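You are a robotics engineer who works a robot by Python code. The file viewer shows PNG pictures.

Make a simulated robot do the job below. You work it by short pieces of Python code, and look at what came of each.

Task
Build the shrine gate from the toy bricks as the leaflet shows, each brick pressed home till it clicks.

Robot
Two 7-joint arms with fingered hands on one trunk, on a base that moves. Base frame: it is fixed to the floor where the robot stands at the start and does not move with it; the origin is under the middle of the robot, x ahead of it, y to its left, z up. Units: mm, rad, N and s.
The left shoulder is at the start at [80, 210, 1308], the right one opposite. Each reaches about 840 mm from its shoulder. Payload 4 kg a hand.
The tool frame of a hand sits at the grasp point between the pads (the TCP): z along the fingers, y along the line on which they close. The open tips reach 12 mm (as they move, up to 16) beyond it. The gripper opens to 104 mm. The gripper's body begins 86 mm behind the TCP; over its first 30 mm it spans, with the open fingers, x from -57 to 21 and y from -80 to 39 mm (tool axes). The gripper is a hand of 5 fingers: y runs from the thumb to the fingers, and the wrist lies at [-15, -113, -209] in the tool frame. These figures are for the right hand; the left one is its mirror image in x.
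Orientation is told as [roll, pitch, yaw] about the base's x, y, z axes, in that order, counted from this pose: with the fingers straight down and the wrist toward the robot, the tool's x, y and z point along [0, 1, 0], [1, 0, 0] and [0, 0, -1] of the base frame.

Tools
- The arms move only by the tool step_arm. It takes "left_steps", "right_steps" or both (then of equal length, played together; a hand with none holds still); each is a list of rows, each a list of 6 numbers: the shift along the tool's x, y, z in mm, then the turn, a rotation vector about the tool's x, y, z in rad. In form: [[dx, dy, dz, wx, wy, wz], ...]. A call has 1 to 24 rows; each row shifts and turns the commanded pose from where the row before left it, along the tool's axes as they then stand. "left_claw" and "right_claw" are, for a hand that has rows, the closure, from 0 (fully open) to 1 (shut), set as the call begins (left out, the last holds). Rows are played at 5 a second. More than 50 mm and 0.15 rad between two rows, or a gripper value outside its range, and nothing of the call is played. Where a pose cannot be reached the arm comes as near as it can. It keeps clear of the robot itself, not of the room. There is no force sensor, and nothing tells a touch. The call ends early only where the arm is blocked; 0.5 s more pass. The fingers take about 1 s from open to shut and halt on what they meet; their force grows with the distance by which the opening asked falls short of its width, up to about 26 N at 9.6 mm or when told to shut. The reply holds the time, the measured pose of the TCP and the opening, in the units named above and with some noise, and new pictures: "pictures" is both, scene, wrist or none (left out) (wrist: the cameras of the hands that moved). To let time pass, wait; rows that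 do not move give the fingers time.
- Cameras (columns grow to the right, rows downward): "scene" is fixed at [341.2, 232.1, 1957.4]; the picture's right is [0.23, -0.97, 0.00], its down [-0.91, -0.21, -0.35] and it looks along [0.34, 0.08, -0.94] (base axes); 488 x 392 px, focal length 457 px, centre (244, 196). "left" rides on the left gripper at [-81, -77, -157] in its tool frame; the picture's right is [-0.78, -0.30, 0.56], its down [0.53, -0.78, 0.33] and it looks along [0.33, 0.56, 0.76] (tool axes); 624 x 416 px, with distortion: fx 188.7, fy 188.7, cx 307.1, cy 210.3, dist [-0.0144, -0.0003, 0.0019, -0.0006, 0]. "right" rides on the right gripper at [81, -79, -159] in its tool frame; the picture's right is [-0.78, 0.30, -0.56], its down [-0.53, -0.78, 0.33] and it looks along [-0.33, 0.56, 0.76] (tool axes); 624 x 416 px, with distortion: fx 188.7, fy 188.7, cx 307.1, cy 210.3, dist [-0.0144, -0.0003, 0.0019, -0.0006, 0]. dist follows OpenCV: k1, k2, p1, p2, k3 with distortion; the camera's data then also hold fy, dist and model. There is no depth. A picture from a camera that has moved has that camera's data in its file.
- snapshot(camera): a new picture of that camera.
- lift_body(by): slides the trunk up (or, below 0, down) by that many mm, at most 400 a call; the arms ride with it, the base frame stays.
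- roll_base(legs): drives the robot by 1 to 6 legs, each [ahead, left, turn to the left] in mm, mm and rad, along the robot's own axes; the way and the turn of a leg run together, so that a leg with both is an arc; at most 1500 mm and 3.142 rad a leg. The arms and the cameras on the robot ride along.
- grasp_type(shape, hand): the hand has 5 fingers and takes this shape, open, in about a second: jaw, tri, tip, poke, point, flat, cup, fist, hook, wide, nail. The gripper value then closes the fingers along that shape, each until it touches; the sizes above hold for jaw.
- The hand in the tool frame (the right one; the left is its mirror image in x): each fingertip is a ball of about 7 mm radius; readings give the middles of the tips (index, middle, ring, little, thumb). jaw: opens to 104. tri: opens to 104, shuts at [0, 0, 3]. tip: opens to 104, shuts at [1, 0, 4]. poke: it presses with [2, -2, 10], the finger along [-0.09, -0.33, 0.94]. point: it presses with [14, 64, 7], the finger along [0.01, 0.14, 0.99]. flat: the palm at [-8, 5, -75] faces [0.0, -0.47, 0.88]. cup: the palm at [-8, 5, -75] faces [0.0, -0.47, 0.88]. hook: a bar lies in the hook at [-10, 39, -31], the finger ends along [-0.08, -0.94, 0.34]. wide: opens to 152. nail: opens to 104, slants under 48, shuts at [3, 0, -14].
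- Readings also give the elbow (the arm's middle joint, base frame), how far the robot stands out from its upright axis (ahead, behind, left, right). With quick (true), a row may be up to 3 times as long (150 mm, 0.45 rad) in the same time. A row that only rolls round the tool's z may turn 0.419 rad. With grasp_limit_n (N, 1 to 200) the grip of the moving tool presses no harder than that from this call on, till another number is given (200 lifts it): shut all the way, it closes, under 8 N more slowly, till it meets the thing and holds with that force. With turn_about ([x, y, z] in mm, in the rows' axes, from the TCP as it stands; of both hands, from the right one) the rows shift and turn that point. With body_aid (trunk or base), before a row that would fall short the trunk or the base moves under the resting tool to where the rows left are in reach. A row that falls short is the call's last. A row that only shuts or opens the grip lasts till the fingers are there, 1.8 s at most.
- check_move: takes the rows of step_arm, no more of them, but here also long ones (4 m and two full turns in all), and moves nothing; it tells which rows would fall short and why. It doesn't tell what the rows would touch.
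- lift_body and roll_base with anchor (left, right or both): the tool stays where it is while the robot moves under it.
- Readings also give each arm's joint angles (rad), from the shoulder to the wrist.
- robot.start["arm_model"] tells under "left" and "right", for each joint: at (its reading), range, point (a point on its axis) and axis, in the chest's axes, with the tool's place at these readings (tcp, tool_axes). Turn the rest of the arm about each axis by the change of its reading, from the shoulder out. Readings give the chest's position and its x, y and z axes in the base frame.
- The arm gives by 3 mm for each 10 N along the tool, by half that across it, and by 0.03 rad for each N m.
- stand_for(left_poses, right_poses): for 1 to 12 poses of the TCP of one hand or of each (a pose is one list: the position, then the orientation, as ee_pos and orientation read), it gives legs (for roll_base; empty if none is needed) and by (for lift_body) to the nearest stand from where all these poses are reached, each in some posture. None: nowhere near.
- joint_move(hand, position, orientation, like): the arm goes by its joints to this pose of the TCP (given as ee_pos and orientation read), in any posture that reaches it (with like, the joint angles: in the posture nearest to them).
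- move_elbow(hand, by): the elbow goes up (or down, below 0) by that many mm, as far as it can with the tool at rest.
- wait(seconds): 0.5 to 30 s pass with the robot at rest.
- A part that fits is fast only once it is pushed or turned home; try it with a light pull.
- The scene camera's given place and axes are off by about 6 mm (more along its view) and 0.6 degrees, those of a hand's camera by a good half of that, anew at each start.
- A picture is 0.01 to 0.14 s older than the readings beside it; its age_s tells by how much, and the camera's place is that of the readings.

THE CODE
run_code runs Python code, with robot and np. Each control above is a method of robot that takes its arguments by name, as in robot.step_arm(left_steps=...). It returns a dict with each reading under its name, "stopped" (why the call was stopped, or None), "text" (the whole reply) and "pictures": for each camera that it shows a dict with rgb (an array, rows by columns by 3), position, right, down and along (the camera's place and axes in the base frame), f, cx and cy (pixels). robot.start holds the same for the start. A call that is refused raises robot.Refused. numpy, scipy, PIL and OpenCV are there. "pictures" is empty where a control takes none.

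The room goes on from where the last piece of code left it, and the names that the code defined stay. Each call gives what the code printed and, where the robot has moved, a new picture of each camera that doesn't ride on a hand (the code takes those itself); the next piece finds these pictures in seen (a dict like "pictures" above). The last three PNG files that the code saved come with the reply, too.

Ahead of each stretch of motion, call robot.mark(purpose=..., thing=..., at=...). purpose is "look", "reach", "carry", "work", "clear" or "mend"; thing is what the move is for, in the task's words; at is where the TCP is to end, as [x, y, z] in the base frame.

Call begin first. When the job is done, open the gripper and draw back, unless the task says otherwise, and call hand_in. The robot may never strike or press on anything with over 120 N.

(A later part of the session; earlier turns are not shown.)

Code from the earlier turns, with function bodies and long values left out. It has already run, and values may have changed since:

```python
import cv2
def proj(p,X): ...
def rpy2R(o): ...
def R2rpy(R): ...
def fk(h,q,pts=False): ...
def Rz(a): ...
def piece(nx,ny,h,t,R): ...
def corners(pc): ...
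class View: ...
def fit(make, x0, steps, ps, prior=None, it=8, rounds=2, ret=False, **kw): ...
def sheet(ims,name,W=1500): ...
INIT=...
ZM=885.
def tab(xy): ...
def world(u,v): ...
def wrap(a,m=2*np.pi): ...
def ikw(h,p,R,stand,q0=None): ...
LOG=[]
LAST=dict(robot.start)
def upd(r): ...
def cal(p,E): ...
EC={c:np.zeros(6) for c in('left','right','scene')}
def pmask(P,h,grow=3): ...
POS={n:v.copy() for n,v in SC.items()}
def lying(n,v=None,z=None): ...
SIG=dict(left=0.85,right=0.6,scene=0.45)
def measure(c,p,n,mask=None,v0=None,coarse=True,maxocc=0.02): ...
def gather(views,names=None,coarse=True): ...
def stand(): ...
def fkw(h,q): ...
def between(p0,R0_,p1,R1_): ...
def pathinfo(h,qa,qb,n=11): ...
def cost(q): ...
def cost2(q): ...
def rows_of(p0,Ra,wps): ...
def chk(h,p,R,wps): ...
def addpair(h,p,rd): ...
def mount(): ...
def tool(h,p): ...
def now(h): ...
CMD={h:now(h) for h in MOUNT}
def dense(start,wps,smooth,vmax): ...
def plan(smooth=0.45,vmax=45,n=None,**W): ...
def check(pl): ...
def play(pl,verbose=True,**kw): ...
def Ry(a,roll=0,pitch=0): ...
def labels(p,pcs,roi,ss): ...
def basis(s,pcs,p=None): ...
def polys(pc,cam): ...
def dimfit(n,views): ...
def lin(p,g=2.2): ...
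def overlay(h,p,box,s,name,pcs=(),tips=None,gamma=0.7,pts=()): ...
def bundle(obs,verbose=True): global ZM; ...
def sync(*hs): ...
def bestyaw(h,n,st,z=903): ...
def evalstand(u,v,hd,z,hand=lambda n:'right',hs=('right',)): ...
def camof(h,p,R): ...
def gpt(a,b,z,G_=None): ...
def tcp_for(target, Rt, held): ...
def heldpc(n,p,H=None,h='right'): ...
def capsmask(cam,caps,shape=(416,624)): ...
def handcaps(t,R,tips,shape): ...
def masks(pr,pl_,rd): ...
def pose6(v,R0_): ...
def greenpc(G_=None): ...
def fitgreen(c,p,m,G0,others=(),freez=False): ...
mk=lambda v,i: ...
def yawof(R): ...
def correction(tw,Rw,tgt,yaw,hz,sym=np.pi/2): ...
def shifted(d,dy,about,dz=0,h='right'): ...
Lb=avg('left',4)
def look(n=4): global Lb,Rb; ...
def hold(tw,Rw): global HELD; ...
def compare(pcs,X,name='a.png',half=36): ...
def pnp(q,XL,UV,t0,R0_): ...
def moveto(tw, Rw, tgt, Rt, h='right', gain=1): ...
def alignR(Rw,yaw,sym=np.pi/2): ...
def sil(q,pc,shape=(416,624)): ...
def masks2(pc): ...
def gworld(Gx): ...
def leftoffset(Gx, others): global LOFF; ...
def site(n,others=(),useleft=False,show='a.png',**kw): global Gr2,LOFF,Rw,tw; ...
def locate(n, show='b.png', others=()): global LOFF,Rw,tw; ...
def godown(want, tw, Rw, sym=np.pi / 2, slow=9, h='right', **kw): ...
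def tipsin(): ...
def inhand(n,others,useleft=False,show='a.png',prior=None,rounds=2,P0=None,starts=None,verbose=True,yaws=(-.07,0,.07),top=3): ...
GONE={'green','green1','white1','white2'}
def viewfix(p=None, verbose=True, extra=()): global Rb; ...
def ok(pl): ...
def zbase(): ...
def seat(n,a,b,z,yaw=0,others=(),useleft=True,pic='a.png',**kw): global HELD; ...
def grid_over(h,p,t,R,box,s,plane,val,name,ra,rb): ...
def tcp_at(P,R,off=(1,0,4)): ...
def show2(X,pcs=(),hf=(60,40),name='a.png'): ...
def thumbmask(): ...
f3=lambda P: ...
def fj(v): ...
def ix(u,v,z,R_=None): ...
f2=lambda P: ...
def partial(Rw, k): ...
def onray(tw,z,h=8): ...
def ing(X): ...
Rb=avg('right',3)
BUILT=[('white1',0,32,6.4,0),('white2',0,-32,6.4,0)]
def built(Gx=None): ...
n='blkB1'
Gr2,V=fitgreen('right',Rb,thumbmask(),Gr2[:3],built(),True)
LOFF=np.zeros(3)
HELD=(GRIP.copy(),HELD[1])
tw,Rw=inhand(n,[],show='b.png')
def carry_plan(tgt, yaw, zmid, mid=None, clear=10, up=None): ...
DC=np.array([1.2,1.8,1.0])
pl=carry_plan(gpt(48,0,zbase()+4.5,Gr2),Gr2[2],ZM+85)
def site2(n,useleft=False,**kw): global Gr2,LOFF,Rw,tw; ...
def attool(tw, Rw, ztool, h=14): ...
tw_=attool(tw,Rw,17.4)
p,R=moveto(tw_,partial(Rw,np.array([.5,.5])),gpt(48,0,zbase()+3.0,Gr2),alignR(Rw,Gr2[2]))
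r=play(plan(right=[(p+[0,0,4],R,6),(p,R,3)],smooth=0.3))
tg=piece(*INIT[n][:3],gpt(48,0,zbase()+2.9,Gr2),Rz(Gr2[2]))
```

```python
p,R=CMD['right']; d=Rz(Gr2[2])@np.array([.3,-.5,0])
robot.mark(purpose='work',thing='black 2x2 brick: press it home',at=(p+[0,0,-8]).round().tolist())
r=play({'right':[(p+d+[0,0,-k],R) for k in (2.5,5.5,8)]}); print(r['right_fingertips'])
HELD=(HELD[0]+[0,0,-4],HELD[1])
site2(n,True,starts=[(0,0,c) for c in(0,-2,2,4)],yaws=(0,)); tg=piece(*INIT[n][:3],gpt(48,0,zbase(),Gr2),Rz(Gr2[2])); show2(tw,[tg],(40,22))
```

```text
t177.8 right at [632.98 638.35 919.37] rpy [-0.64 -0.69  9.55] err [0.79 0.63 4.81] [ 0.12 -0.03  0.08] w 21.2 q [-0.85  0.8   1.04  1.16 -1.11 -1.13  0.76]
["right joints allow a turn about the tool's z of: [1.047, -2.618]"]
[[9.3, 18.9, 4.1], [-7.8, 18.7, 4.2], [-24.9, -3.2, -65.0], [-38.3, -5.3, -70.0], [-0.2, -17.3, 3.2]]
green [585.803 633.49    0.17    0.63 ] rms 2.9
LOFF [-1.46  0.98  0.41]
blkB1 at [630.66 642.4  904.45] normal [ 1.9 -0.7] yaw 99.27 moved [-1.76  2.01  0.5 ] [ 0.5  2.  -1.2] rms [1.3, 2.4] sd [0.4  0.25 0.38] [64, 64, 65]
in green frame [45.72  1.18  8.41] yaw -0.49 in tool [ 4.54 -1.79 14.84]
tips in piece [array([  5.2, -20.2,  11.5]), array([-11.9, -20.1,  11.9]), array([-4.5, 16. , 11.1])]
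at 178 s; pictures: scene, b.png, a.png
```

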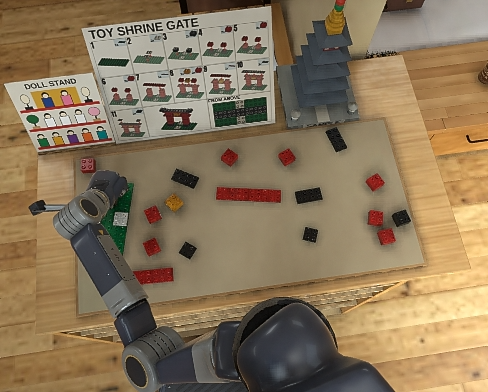

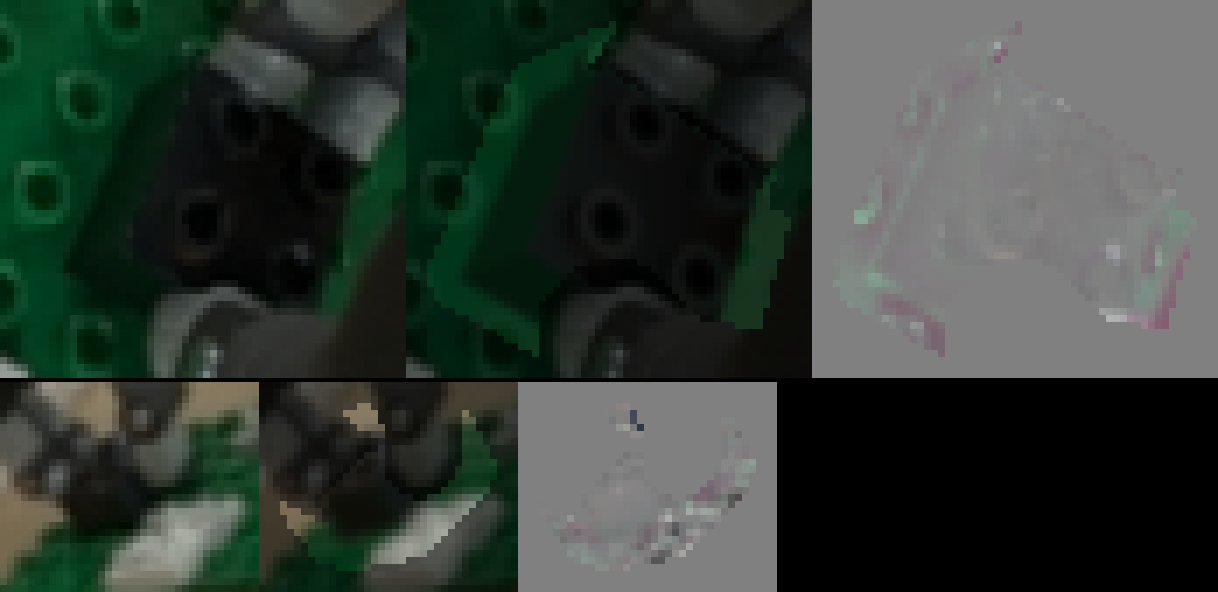

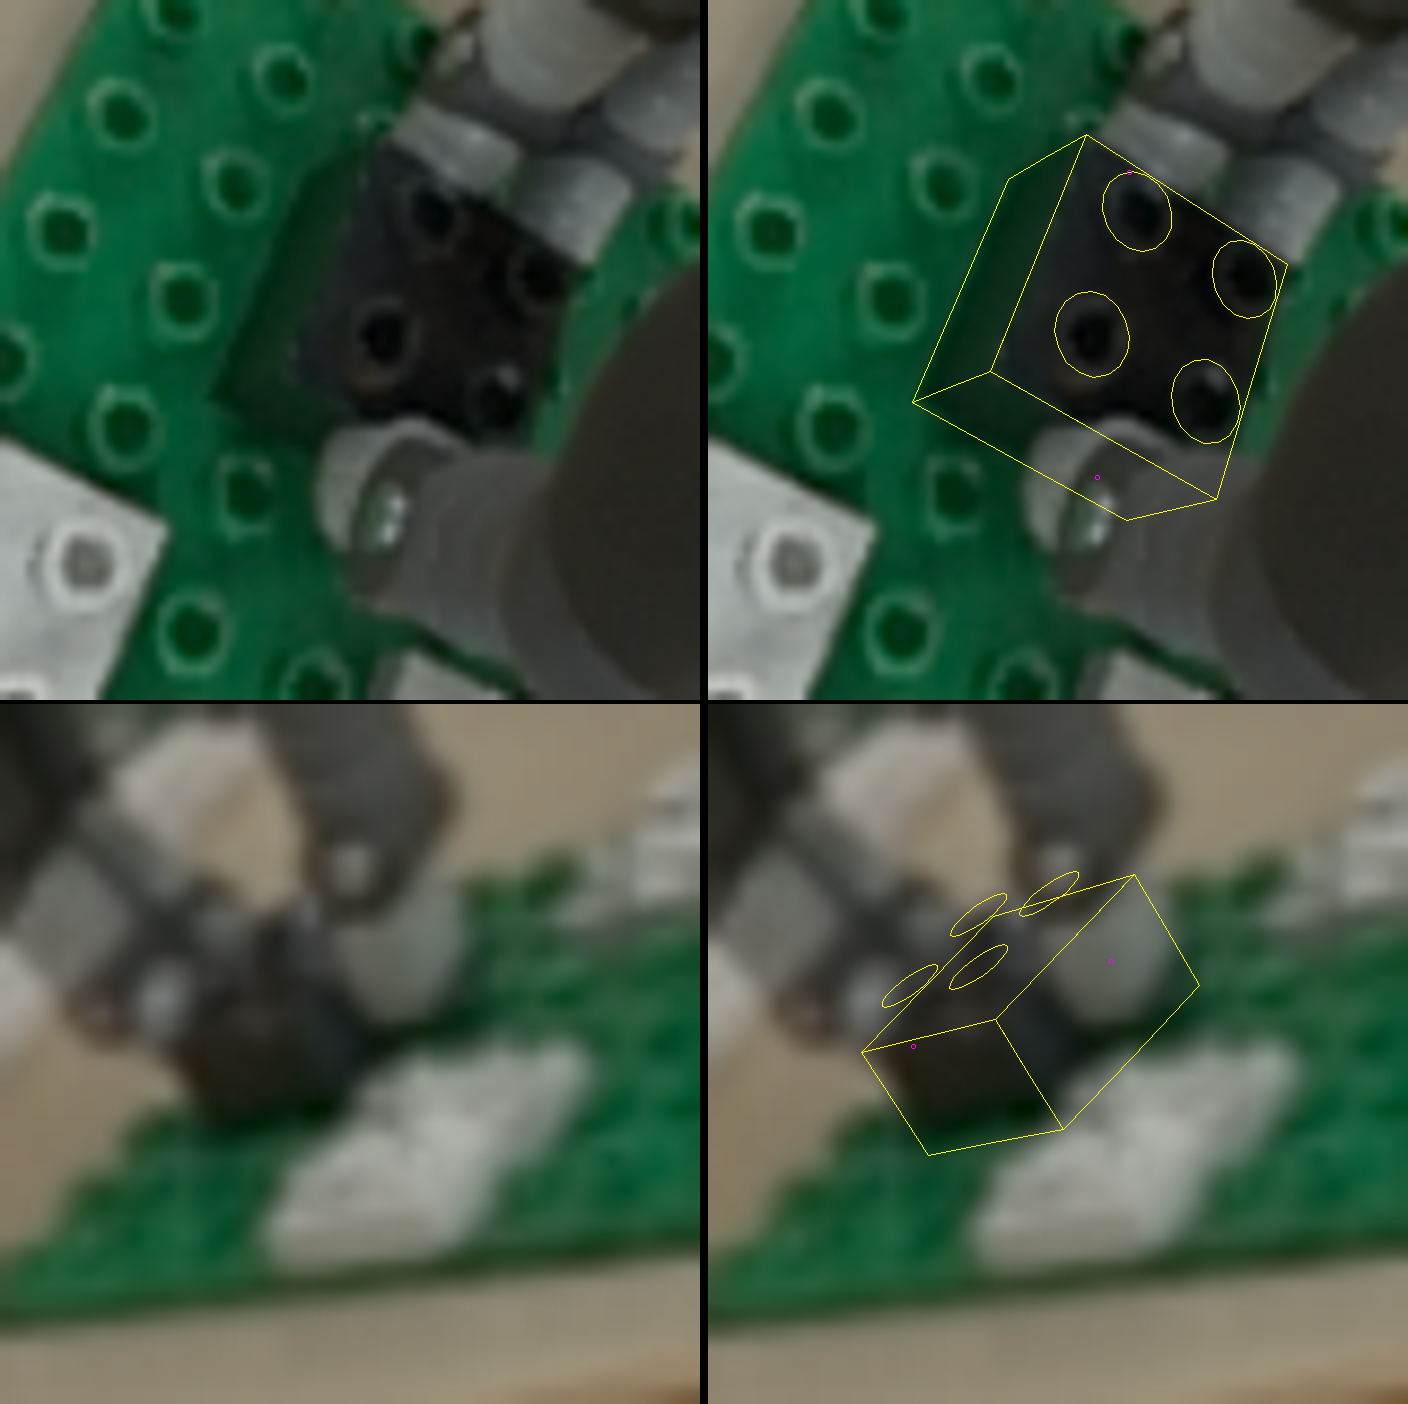

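```python
def zfit(n,a,b,z,yaw=0,idx=None,verbose=True):
    # height of a piece that is taken to be square on its studs
    global LOFF
    LOFF=np.zeros(3); P0=piece(*INIT[n][:3],gpt(a,b,ZM+Gr2[3]+z,Gr2),Rz(Gr2[2]+yaw))
    oth=[gworld(Gr2)]+[pc for pc,B in zip(built(),BUILT) if B[0]!=n and B[3]<=z+.1]
    t_,R_=inhand(n,oth,show=None,P0=P0,prior=[.15,.15,4,.004,.004,.004],starts=[(0,0,c) for c in(0,-1.5,-3,1)],yaws=(0,),verbose=False,top=2)
    g=ing(t_)
    if verbose: print(n,'proud by %.2f'%(g[2]-z),g)
    return g[2]-z
zfit(n,48,0,6.4)
Rb0,Lb0=Rb,Lb
p,R=CMD['right']
r=play({'right':[(p+[0,0,k],R) for k in (2.5,5,7.5)]}); print(r['right_fingertips'])
look(); P0=heldpc(n,Rb); m=masks2(P0)[0]|thumbmask()
def fitgreen6(G0,m,others):
    q=cal(lin(Rb,1.5),EC['right'])
    for pc in others:
        M=np.zeros(m.shape,np.uint8); cv2.fillConvexPoly(M,cv2.convexHull(proj(q,corners(pc)).round().astype(np.int32)),1); m=m|(cv2.dilate(M,np.ones((7,7),np.uint8))>0)
    g0=gworld(G0); mk=lambda v,i:([piece(12,6,6.4,*pose6(v,g0['R']))],None); x0=np.r_[g0['t'],0,0,0]
    x,sd,V=fit(mk,x0,[.3,.3,.3,.004,.004,.004],[(q,dict(mask=m,sig=SIG['right']))],prior=(x0,[4,4,4,.06,.06,.05]),pad=3,sc=12,ss=4,rounds=2)
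    return piece(12,6,6.4,*pose6(x,g0['R'])),x-x0
g6,dx=fitgreen6(Gr2,m,built()+[P0]); print('green moved',dx[:3].round(2),np.degrees(dx[3:]).round(2))
tg=piece(*INIT[n][:3],g6['t']+g6['R']@[48,0,6.4],g6['R'])
ims=[]
u=proj(cal(Rb,EC['right']),tg['t']).round().astype(int); box=(u[0]-40,u[1]-40,u[0]+40,u[1]+40)
ims+=[overlay('right',Rb,box,8.7,None,[]),overlay('right',Rb,box,8.7,None,[tg])]
for P in (Lb0,Lb): ims.append(overlay('left',P,(330,110,430,170),7,None,[]))
sheet(ims,'a.png')
```

```text
blkB1 proud by -0.39 [47.87 -0.06  6.01]
t179.0 right at [632.9  637.04 927.93] rpy [-0.54 -0.77  9.59] err [ 0.72 -0.68  5.88] [ 0.24 -0.09  0.12] w 21.1 q [-0.86  0.81  1.03  1.18 -1.11 -1.14  0.74]
["right joints allow a turn about the tool's z of: [1.047, -2.618]"]
[[7.6, 16.9, 4.6], [-7.8, 18.7, 4.2], [-24.9, -3.2, -65.0], [-37.7, -5.5, -70.2], [0.4, -14.3, 1.7]]
green moved [-0.15 -1.1   0.86] [ 0.06 -0.34  0.04]
at 179 s; pictures: scene, a.png
```

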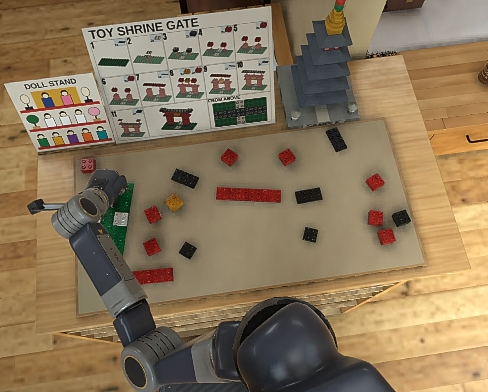

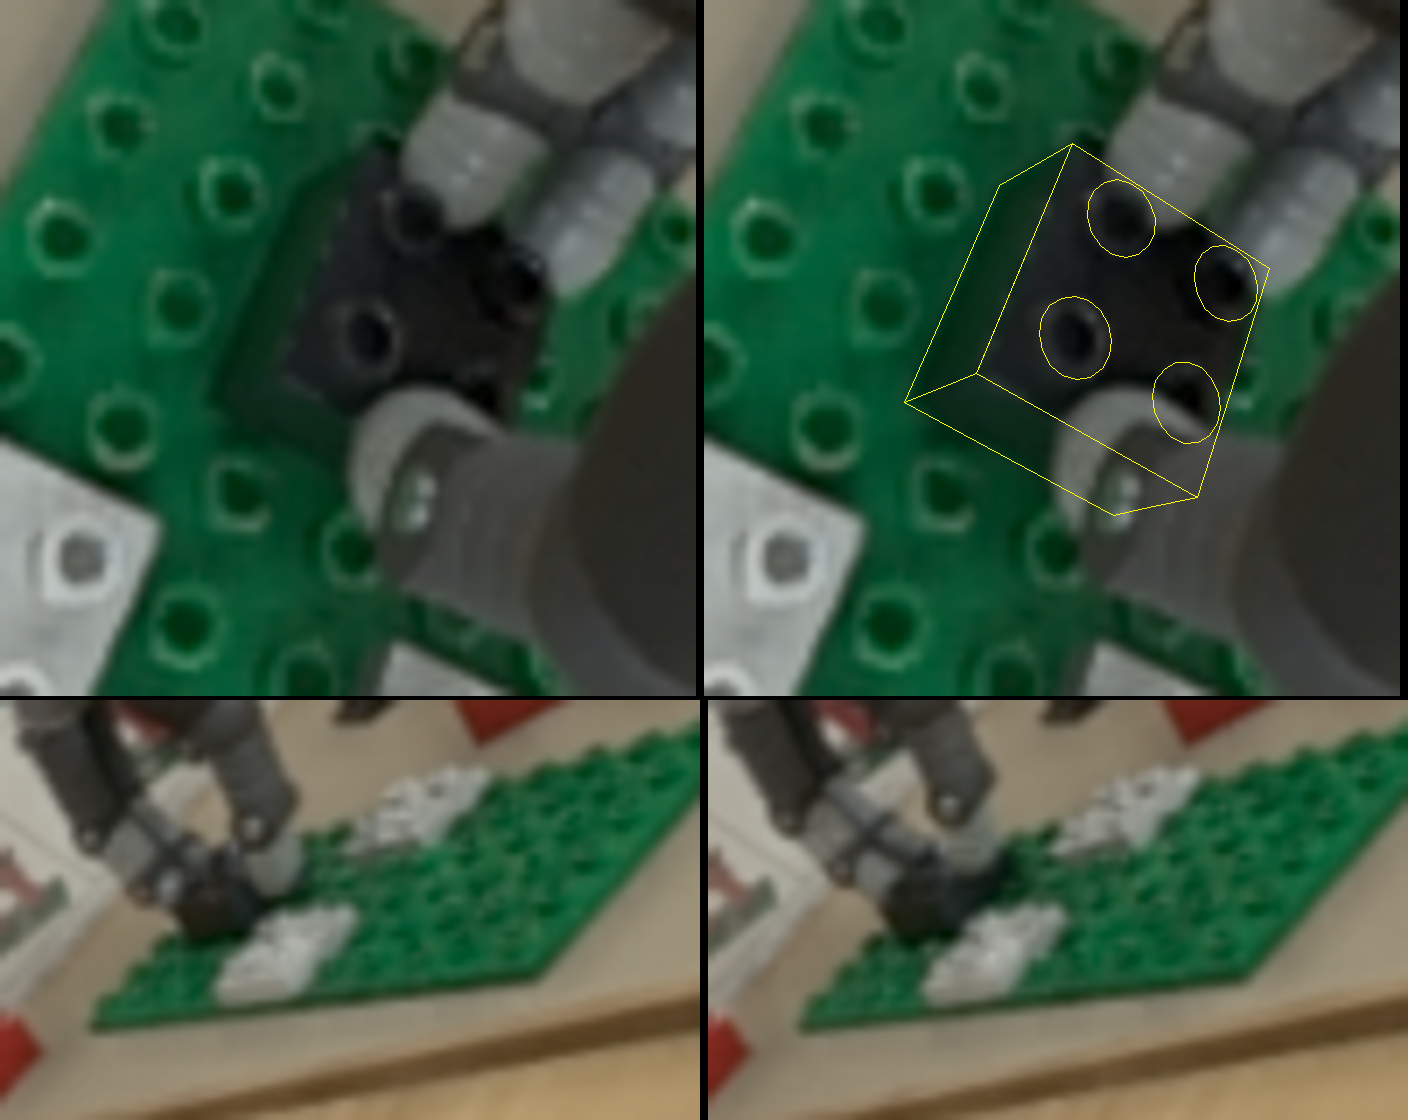

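```python
Rb0,Lb0=Rb,Lb
p,R=CMD['right']
robot.mark(purpose='clear',thing='black 2x2 brick',at=(p+[0,0,20]).round().tolist())
r=play({'right':[(p,R),(p,R)]},right_claw=0.52); print(r['right_fingertips'])
look(); BUILT.append((n,48,0,6.4,0)); GONE.add(n)
Gr2,V=fitgreen('right',Rb,thumbmask()|masks2(built()[-1])[0],Gr2[:3],built(),True); print(Gr2.round(3))
zfit(n,48,0,6.4)
for r_ in LOG[-5:]:
    q_=np.array(r_['right_joint angles']); print(r_['time'],r_['right_ee_pos'],r_['chest position'],fk('right',q_)[0].round(1),r_['left_ee_pos'])
ims=[]
for P in (Rb0,Rb): ims.append(overlay('right',P,(260,185,360,285),7,None,[]))
for P in (Lb0,Lb): ims.append(overlay('left',P,(320,60,420,160),7,None,[]))
sheet(ims,'a.png')
```

```text
t180.8 right at [631.82 637.05 922.59] rpy [-0.72 -0.48  9.61] err [-0.37 -0.68  0.54] [0.01 0.16 0.14] w 50.1 q [-0.86  0.8   1.04  1.18 -1.1  -1.14  0.74]
["right joints allow a turn about the tool's z of: [1.047, -2.618]"]
[[9.0, 31.8, 3.6], [-7.3, 32.7, 4.5], [-24.1, -6.9, -54.8], [-35.9, -7.8, -62.4], [0.1, -33.5, 3.2]]
[585.16  633.461   0.169   0.058]
blkB1 proud by -0.44 [48.09  0.03  5.96]
175.0 [631.1, 642.7, 935.4] [152.4, 259.5, 1308.4] [ 596.9 -137.1 -371.2] [381.4, 876.2, 950.8]
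176.5 [631.1, 639.4, 924.3] [152.3, 259.1, 1308.4] [ 596.  -138.9 -382.8] [381.4, 875.8, 951.0]
177.8 [632.8, 638.3, 917.9] [151.4, 258.3, 1308.7] [ 595.4 -140.4 -389.2] [381.3, 875.8, 951.1]
179.0 [632.4, 637.5, 927.2] [151.3, 258.2, 1308.8] [ 595.6 -140.6 -379.9] [379.5, 876.4, 951.3]
180.8 [632.2, 636.5, 922.5] [152.6, 258.7, 1309.7] [ 593.1 -141.5 -384.6] [381.3, 875.7, 950.8]
at 181 s; pictures: scene, a.png
```

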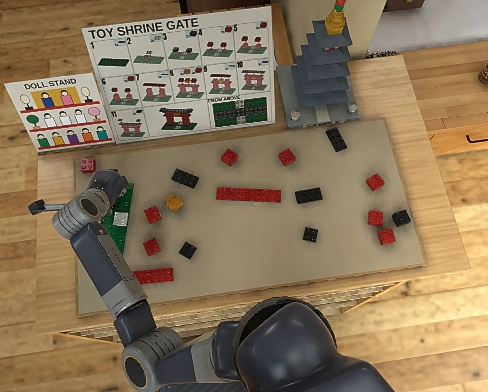

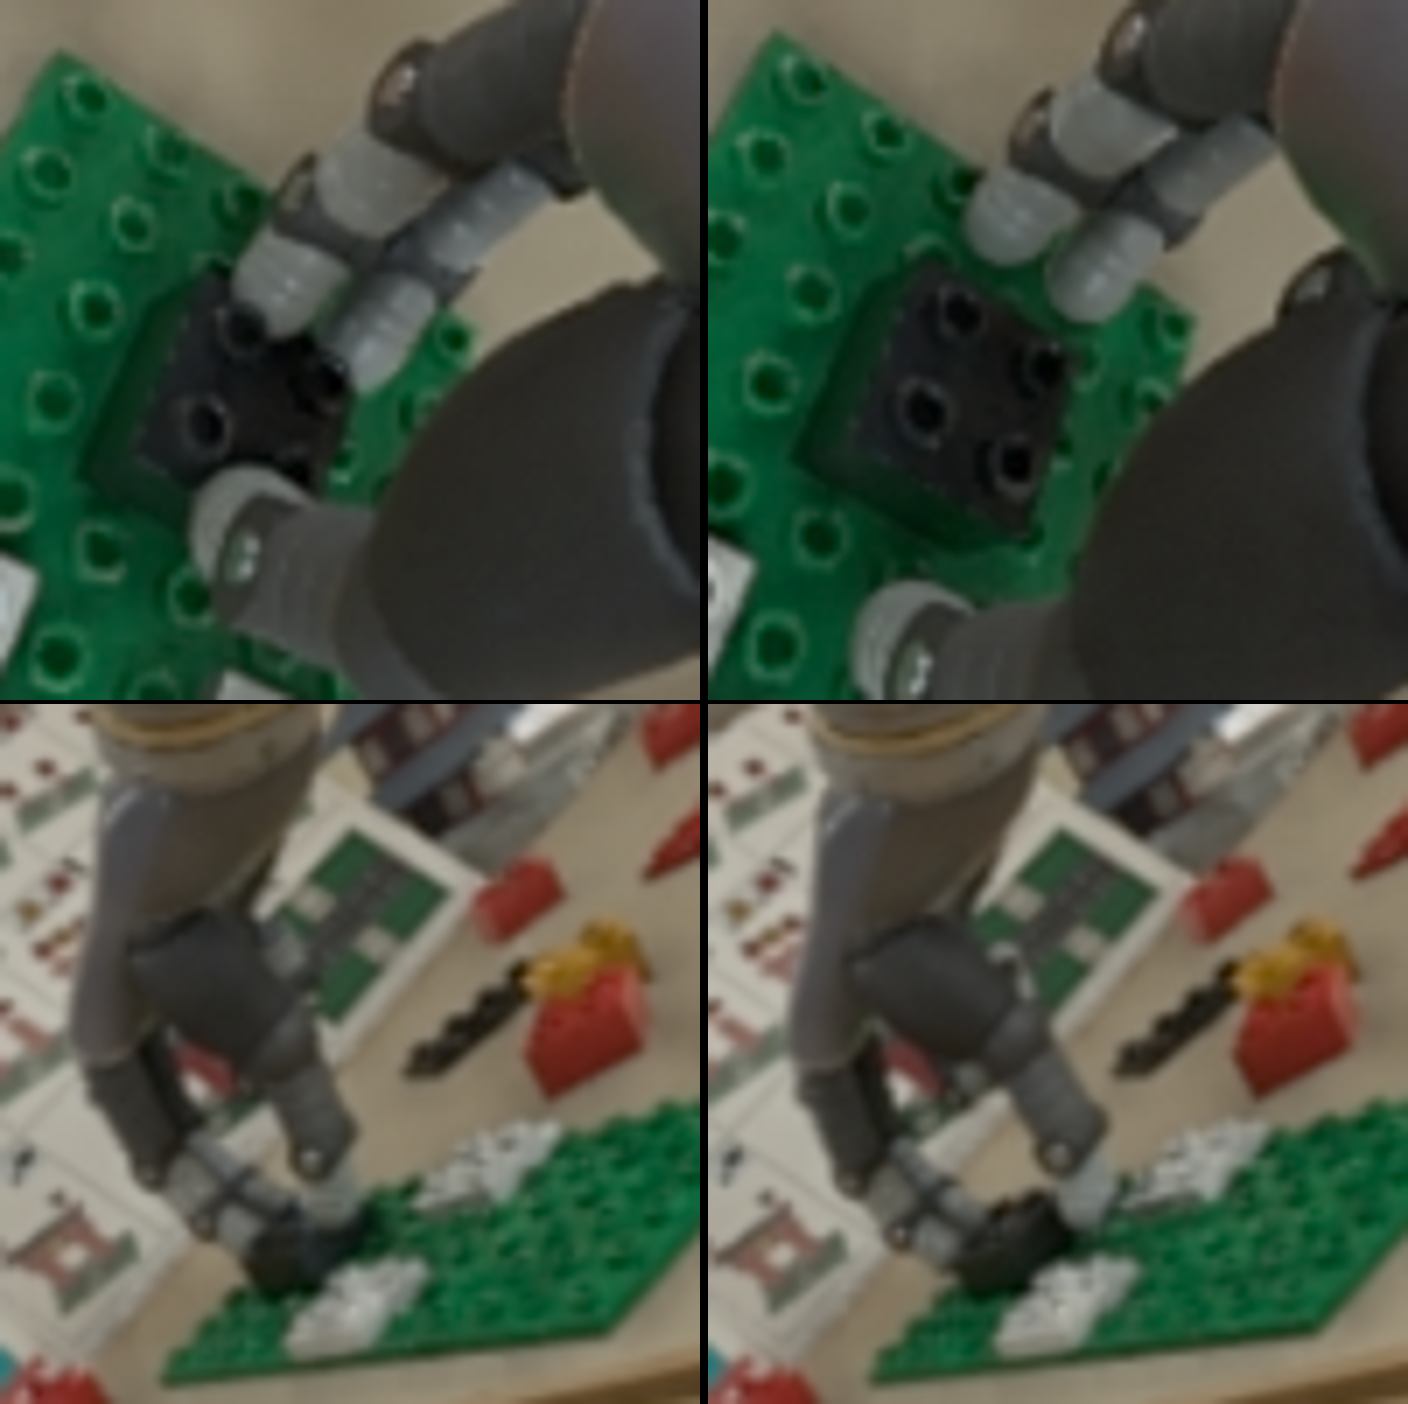

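```python
def reach_plan(n,yaw_abs,grip,zmid,hover=22,mid=None,up=30):
    yb=np.radians(yaw_abs); yb=yb+wrap(POS[n][2]+(np.pi/2 if INIT[n][0]>2 else 0)-yb,np.pi if INIT[n][0]>2 else np.pi/2); Rg_=Ry(yb)
    pg=np.r_[POS[n][:2],ZM]-Rg_@grip+DC; p,R=CMD['right']; y0=R2rpy(R)[2]
    d=pg-p; d[2]=0; L=np.linalg.norm(d); e=d/L
    W=[(p+[0,0,up],R,16)]
    if mid is not None: W+=[(np.r_[m_[:2],zmid],Ry(m_[2])) for m_ in mid]
    else: W.append((np.r_[(p+d*.45)[:2],zmid],Ry(y0+(yb-y0)*.45)))
    W+=[(pg-e*min(20,L*.15)+[0,0,hover+26],Rg_),(pg+[0,0,hover],Rg_,18)]
    return plan(right=W),pg
def qpath(pl,h='right'):
    q=np.array(LAST[h+'_joint angles']); out=[]
    for p,R in pl[h]:
        q,e,m=ikw(h,p,R,stand(),q); out.append(np.r_[q,e,m])
    out=np.array(out); print('min q2 %.2f  min margin %.2f  max err %.1f'%(out[:,1].min(),out[:,8].min(),out[:,7].max()),out[-1,:7].round(2))
n='blkB2'; GRIP=np.array([0.5,-0.5,17.3])
pl,pg=reach_plan(n,-57.6,GRIP,ZM+85,mid=[(730,330,np.radians(-20))]); print(ok(pl),len(pl['right'])); qpath(pl)
robot.mark(purpose='reach',thing='second black 2x2 brick',at=pg.round().tolist())
r=play(pl,right_claw=0.55); print(r['right_fingertips'])
look(); tw,Rw=locate(n); tipsin(); show2(tw,[piece(*INIT[n][:3],tw,Rw)],(70,20))
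```

```text
every row is in reach 22
min q2 0.66  min margin 0.60  max err 0.0 [ 0.48  0.66  1.31  1.63 -0.67 -1.13  0.03]
t186.0 right at [749.73 -55.39 931.57] rpy [ -0.3   -0.03 -57.56] err [ 0.49  0.15 -4.14] [-0.19  0.24  0.02] w 47.0 q [ 0.48  0.66  1.32  1.62 -0.67 -1.12  0.03]
["right joints allow a turn about the tool's z of: [2.618, -3.316]"]
[[9.1, 31.2, 3.3], [-8.4, 31.1, 4.4], [-24.1, -6.9, -54.8], [-35.9, -7.8, -62.4], [0.3, -32.1, 2.5]]
blkB2 at [746.98 -56.38 894.94] normal [-0.1 -0.1] yaw 31.53 moved [-1.21  0.27 -0.47] [ 0.1 -0.1 -0.9] rms [3.1] sd [0.07 0.14 0.22] [254, 250, 250]
in tool [-2.66 -0.66 36.65]
tips in piece [array([ 12.5, -31.6,  33.3]), array([ -5. , -31.8,  32.3]), array([ 2.7, 31.5, 34.1])]
at 186 s; pictures: scene, b.png, a.png
```

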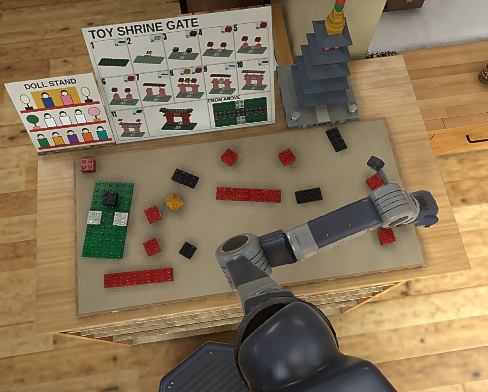

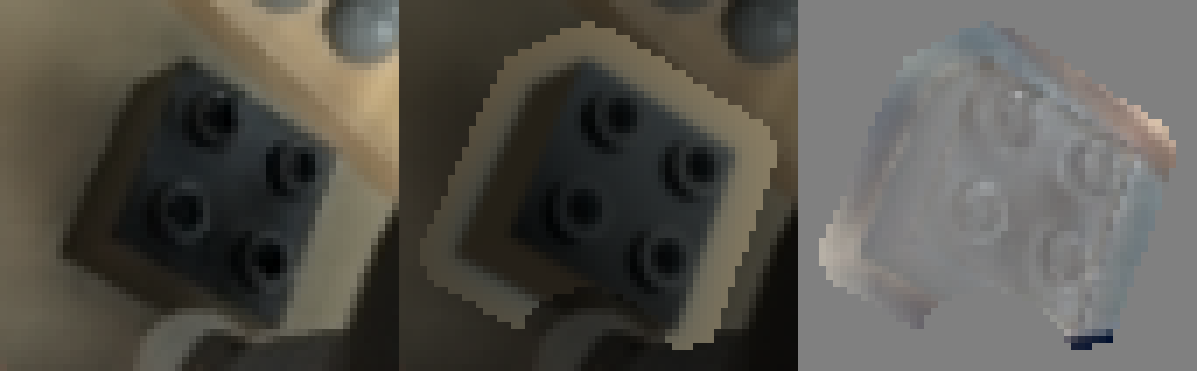

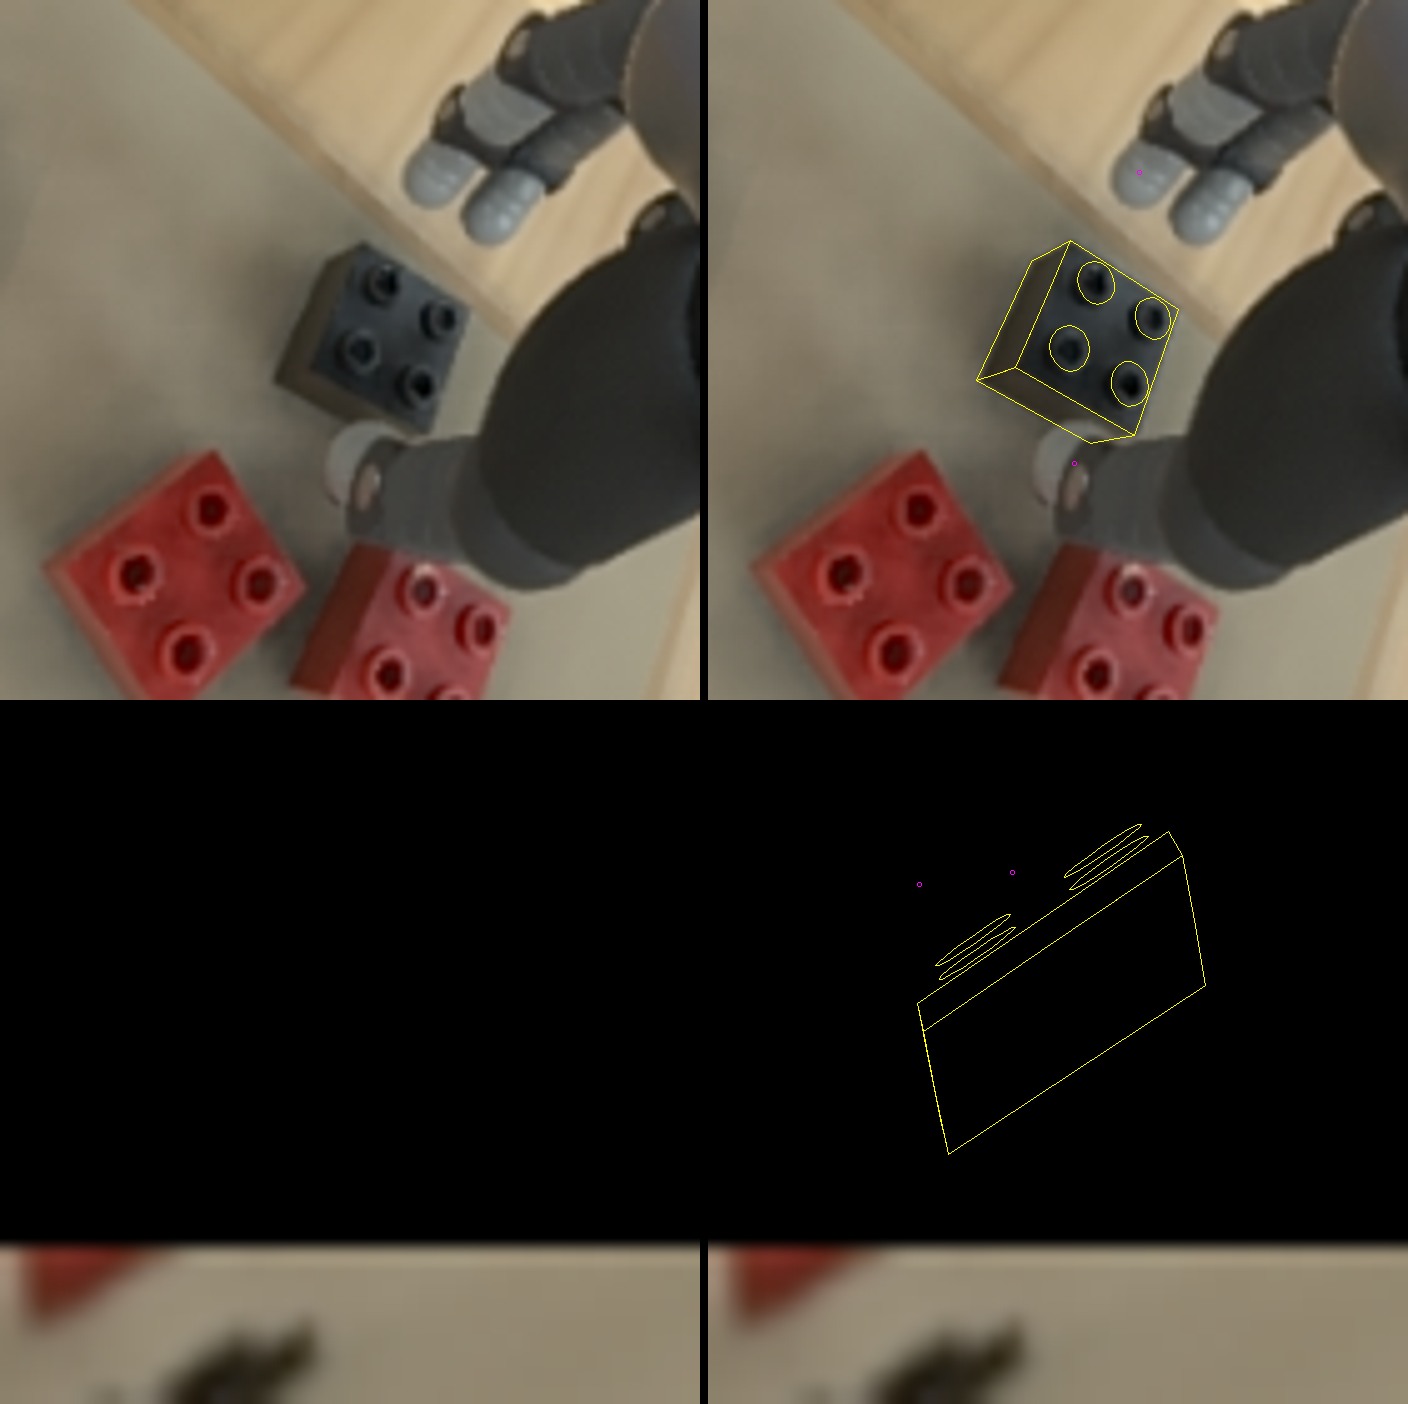

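```python
def grab(n,grip,c_open=0.59,c=0.80,lim=10,check=True):
    global tw,Rw,HELD,LOFF
    r=godown(grip,tw,Rw,sym=np.pi if INIT[n][0]>2 else np.pi/2,right_claw=c_open,verbose=False)
    p,R=CMD['right']; r=play({'right':[(p,R)]*3},right_claw=c,grasp_limit_n=lim); print(r['right_fingertips'])
    look(); LOFF=np.zeros(3); t,R=tool('right',Rb); HELD=(np.array(grip,float),R.T@Rz(yawof(Rw)))
    if check:
        tw,Rw=inhand(n,[],show='c.png',starts=[(a,b,0) for a in(-1.5,0,1.5) for b in(-1.5,0,1.5)]); hold(tw,Rw); print('in tool',HELD[0].round(1)); tipsin()
    return r
r=grab(n,GRIP)
good=20<r['right_grip_width']<30 and np.linalg.norm(HELD[0]-GRIP)<3.5 and Rw[2,2]>np.cos(np.radians(7))
if good:
    robot.mark(purpose='carry',thing='second black 2x2 brick',at=(gpt(-48,0,zbase(),Gr2)+[0,0,17.5]).round().tolist())
    pl=carry_plan(gpt(-48,0,zbase()+4.5,Gr2),Gr2[2],ZM+85,mid=(700,300,np.radians(-22)),up=34); print(ok(pl),len(pl['right'])); qpath(pl)
    if ok(pl).startswith('every'):
        r=play(pl); print(r['right_fingertips'])
        site2(n,True); show2(tw,[piece(*INIT[n][:3],tw,Rw)],(45,22))
```

```text
["right joints allow a turn about the tool's z of: [2.443, -3.316]"]
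t188.7 right at [747.9  -57.37 913.51] rpy [ -0.38  -0.05 -58.11] err [ 1.57 -0.15 -2.87] [-0.24  0.3   0.37] w 20.5 q [ 0.47  0.63  1.34  1.58 -0.66 -1.07  0.06]
["right joints allow a turn about the tool's z of: [2.443, -3.316]"]
[[8.6, 16.7, 4.1], [-8.9, 17.1, 3.4], [-24.0, -6.6, -62.5], [-37.2, -6.8, -67.3], [0.2, -20.2, 3.4]]
blkB2 at [747.33 -55.41 895.54] normal [ 1.6 -3.1] yaw 33.94 moved [-0.64  1.34 -0.67] [3.2 1.6 2.4] rms [2.9] sd [0.14 0.28 0.41] [165, 165, 165]
in tool [ 0.7 -2.  18. ]
tips in piece [array([  7.4, -18.1,  14.9]), array([-10. , -17.8,  15.8]), array([ 0.4, 19.1, 13.4])]
every row is in reach 23
min q2 0.58  min margin 0.52  max err 0.0 [-1.17  0.8   1.14  1.33 -1.2  -1.27  0.88]
t194.2 right at [539.81 623.85 934.38] rpy [0.25 0.19 7.72] err [-1.28 -2.94 -0.95] [0.22 0.22 0.1 ] w 18.5 q [-1.2   0.8   1.2   1.37 -1.21 -1.24  0.86]
["right joints allow a turn about the tool's z of: [1.745, -3.665]"]
[[8.6, 16.7, 4.1], [-8.4, 18.2, 3.7], [-25.3, -7.2, -56.7], [-37.2, -8.0, -63.7], [0.3, -20.7, 3.5]]
green [585.14  632.163   0.172  -1.86 ] rms 2.9
LOFF [-2.48 -0.09 -2.79]
blkB2 at [537.13 624.81 912.97] normal [ 2.5 -0.3] yaw 100.07 moved [-0.57  0.5  -3.46] [-0.1 -1.4  0.3] rms [1.4, 1.6] sd [0.43 0.43 0.56] [131, 131, 131]
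in green frame [-48.56   1.    19.42] yaw 0.19 in tool [ 1.22 -2.46 21.43]
tips in piece [array([  6.7, -18.8,  18. ]), array([-10.3, -19.6,  18.6]), array([-0. , 18.9, 17.2])]
at 194 s; pictures: scene, c.png, b.png, a.png
```

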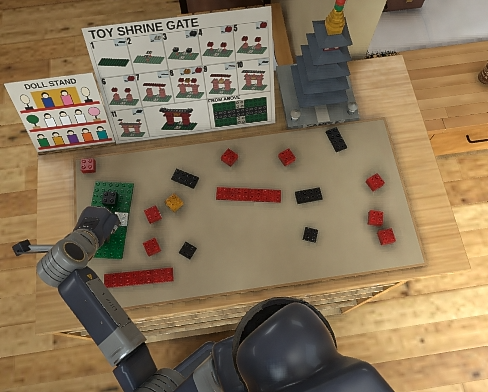

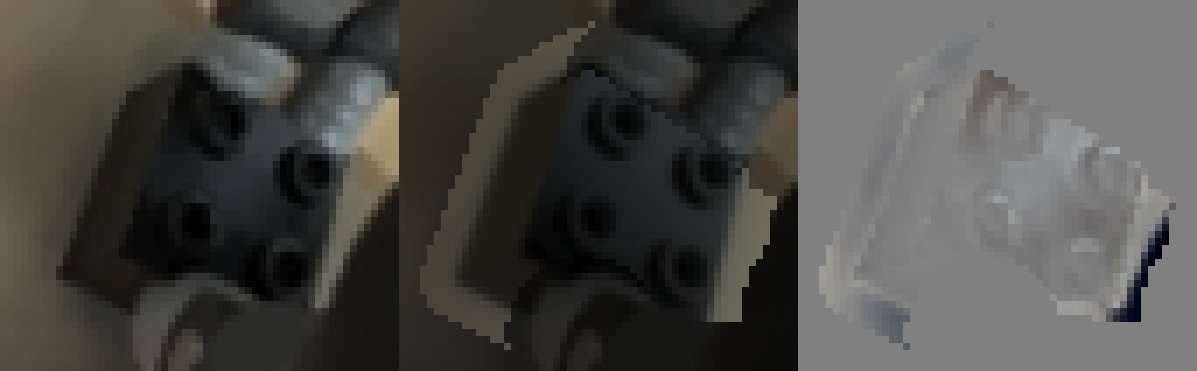

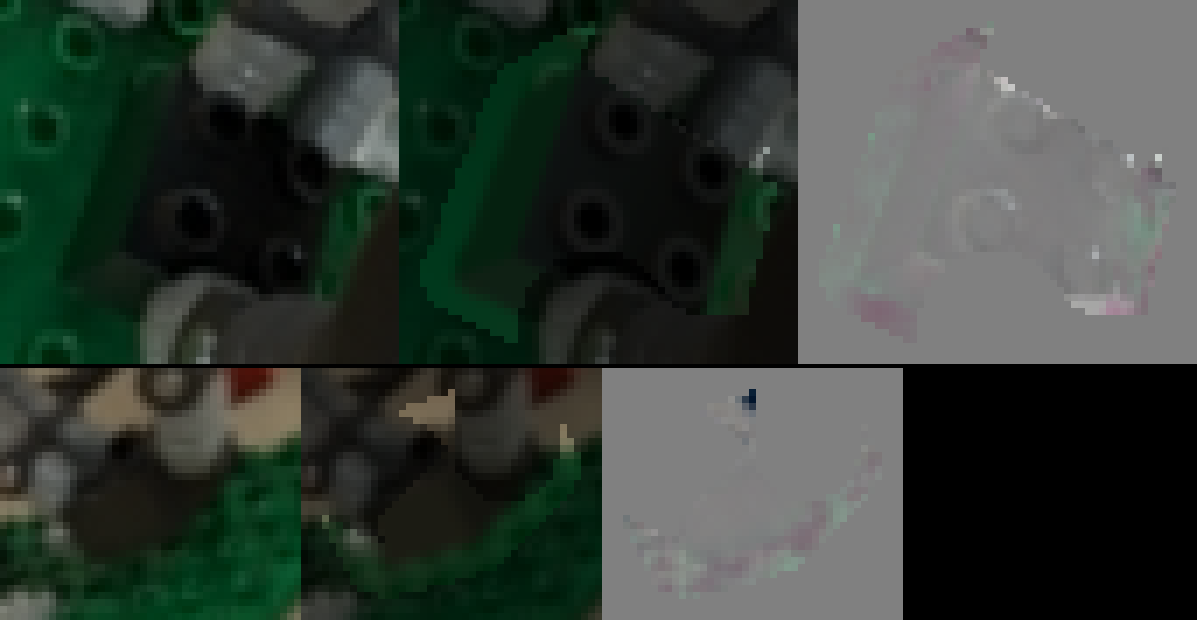

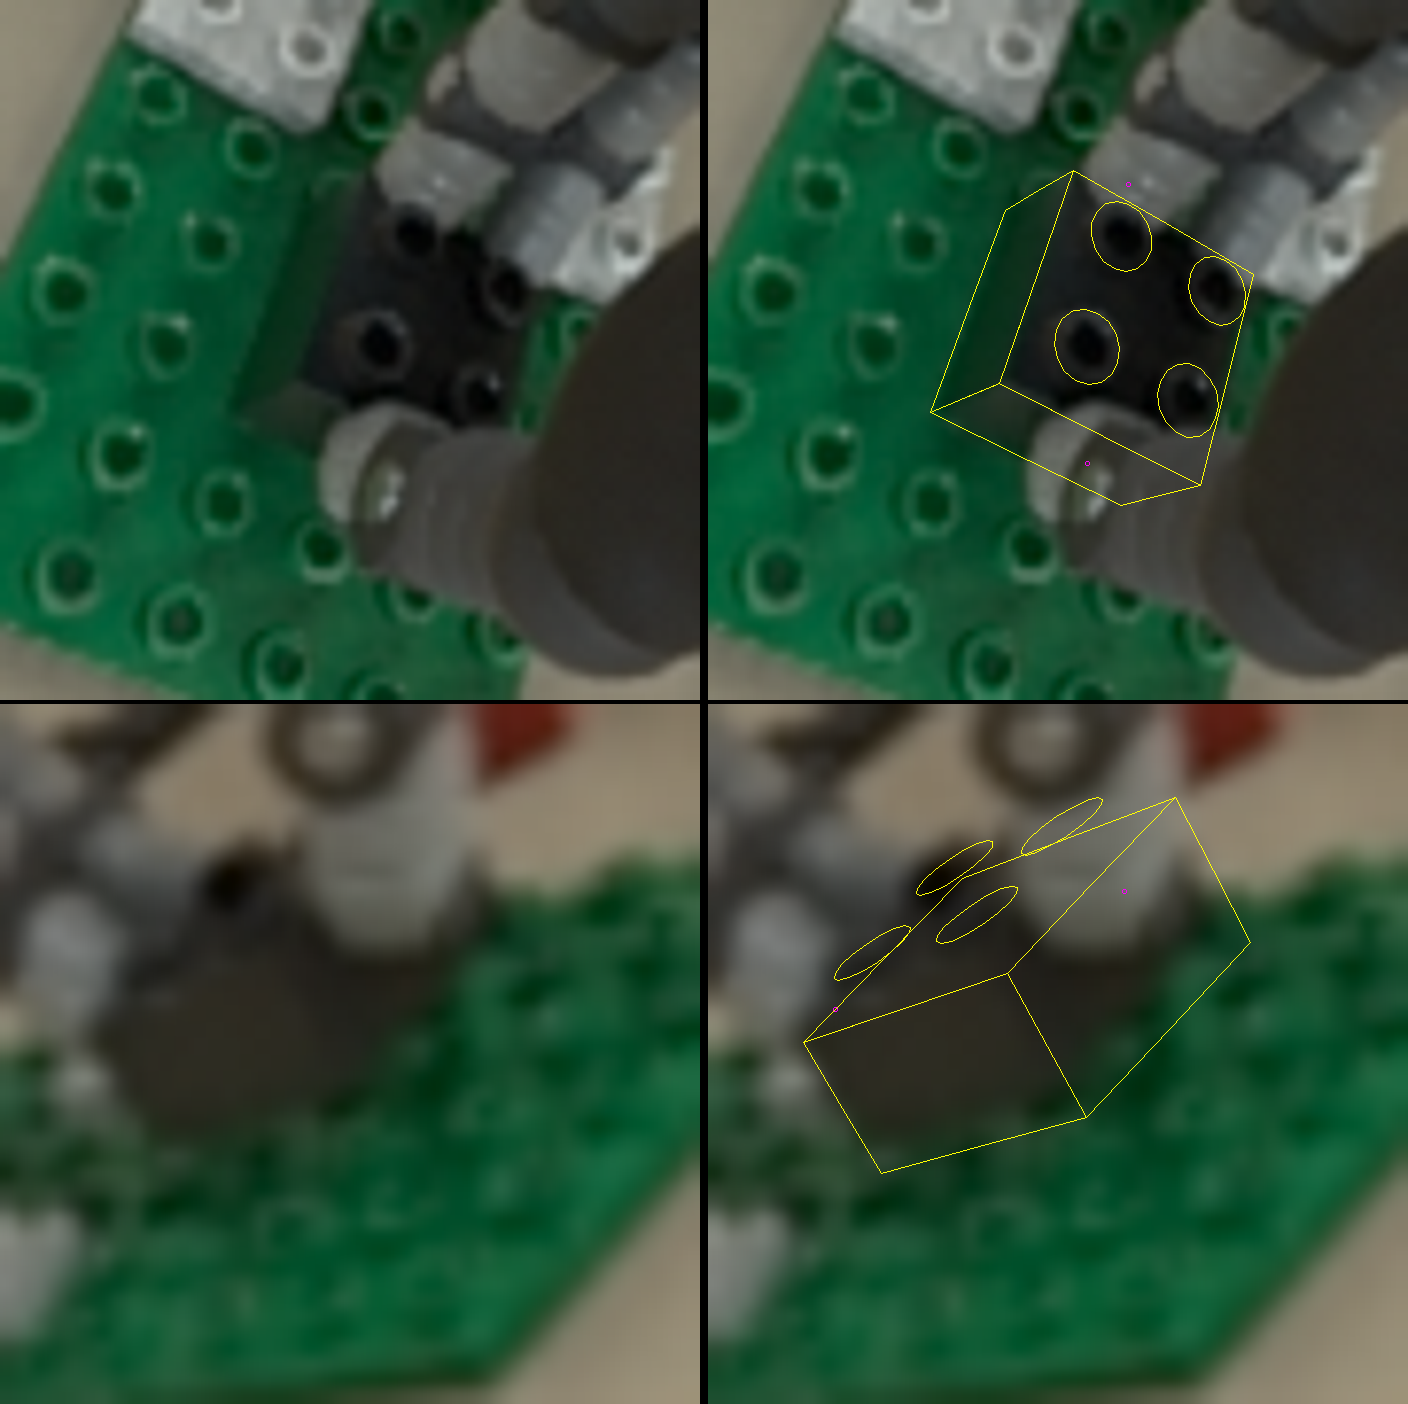

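```python
p,R=moveto(tw,partial(Rw,np.array([.5,.5])),gpt(-48,0,zbase()+2.4,Gr2),alignR(Rw,Gr2[2]))
r=play(plan(right=[(p+[0,0,4],R,6),(p,R,3)],smooth=0.3)); print(r['right_fingertips'])
site2(n,True); tg=piece(*INIT[n][:3],gpt(-48,0,zbase()+2.9,Gr2),Rz(Gr2[2])); show2(tw,[tg],(40,22)); zfit(n,-48,0,6.4)
```

```text
t195.3 right at [542.14 622.83 925.64] rpy [-0.11 -1.42  7.64] err [ 0.79 -3.12  0.87] [ 0.22 -0.2   0.22] w 19.9 q [-1.21  0.78  1.2   1.35 -1.22 -1.22  0.9 ]
["right joints allow a turn about the tool's z of: [1.745, -3.665]"]
[[8.8, 17.8, 5.2], [-7.8, 18.9, 4.6], [-25.3, -7.2, -56.7], [-37.2, -8.0, -63.7], [0.3, -20.7, 3.5]]
green [585.046 632.349   0.171  -0.428] rms 3.0
LOFF [-1.49 -0.73 -2.  ]
blkB2 at [540.98 623.37 904.03] normal [-0.6  1.1] yaw 101.45 moved [ 0.91 -0.37 -0.13] [-1.3 -1.4  1.5] rms [1.2, 1.9] sd [0.52 0.4  0.49] [68, 69, 69]
in green frame [-44.95  -1.36   9.05] yaw 1.67 in tool [ 0.73 -1.6  21.58]
tips in piece [array([  6.5, -19.6,  16.9]), array([-10.2, -19.6,  17.2]), array([ 0.5, 19.4, 17.7])]
blkB2 proud by 5.20 [-47.84   0.06  11.6 ]
at 195 s; pictures: scene, b.png, a.png
```

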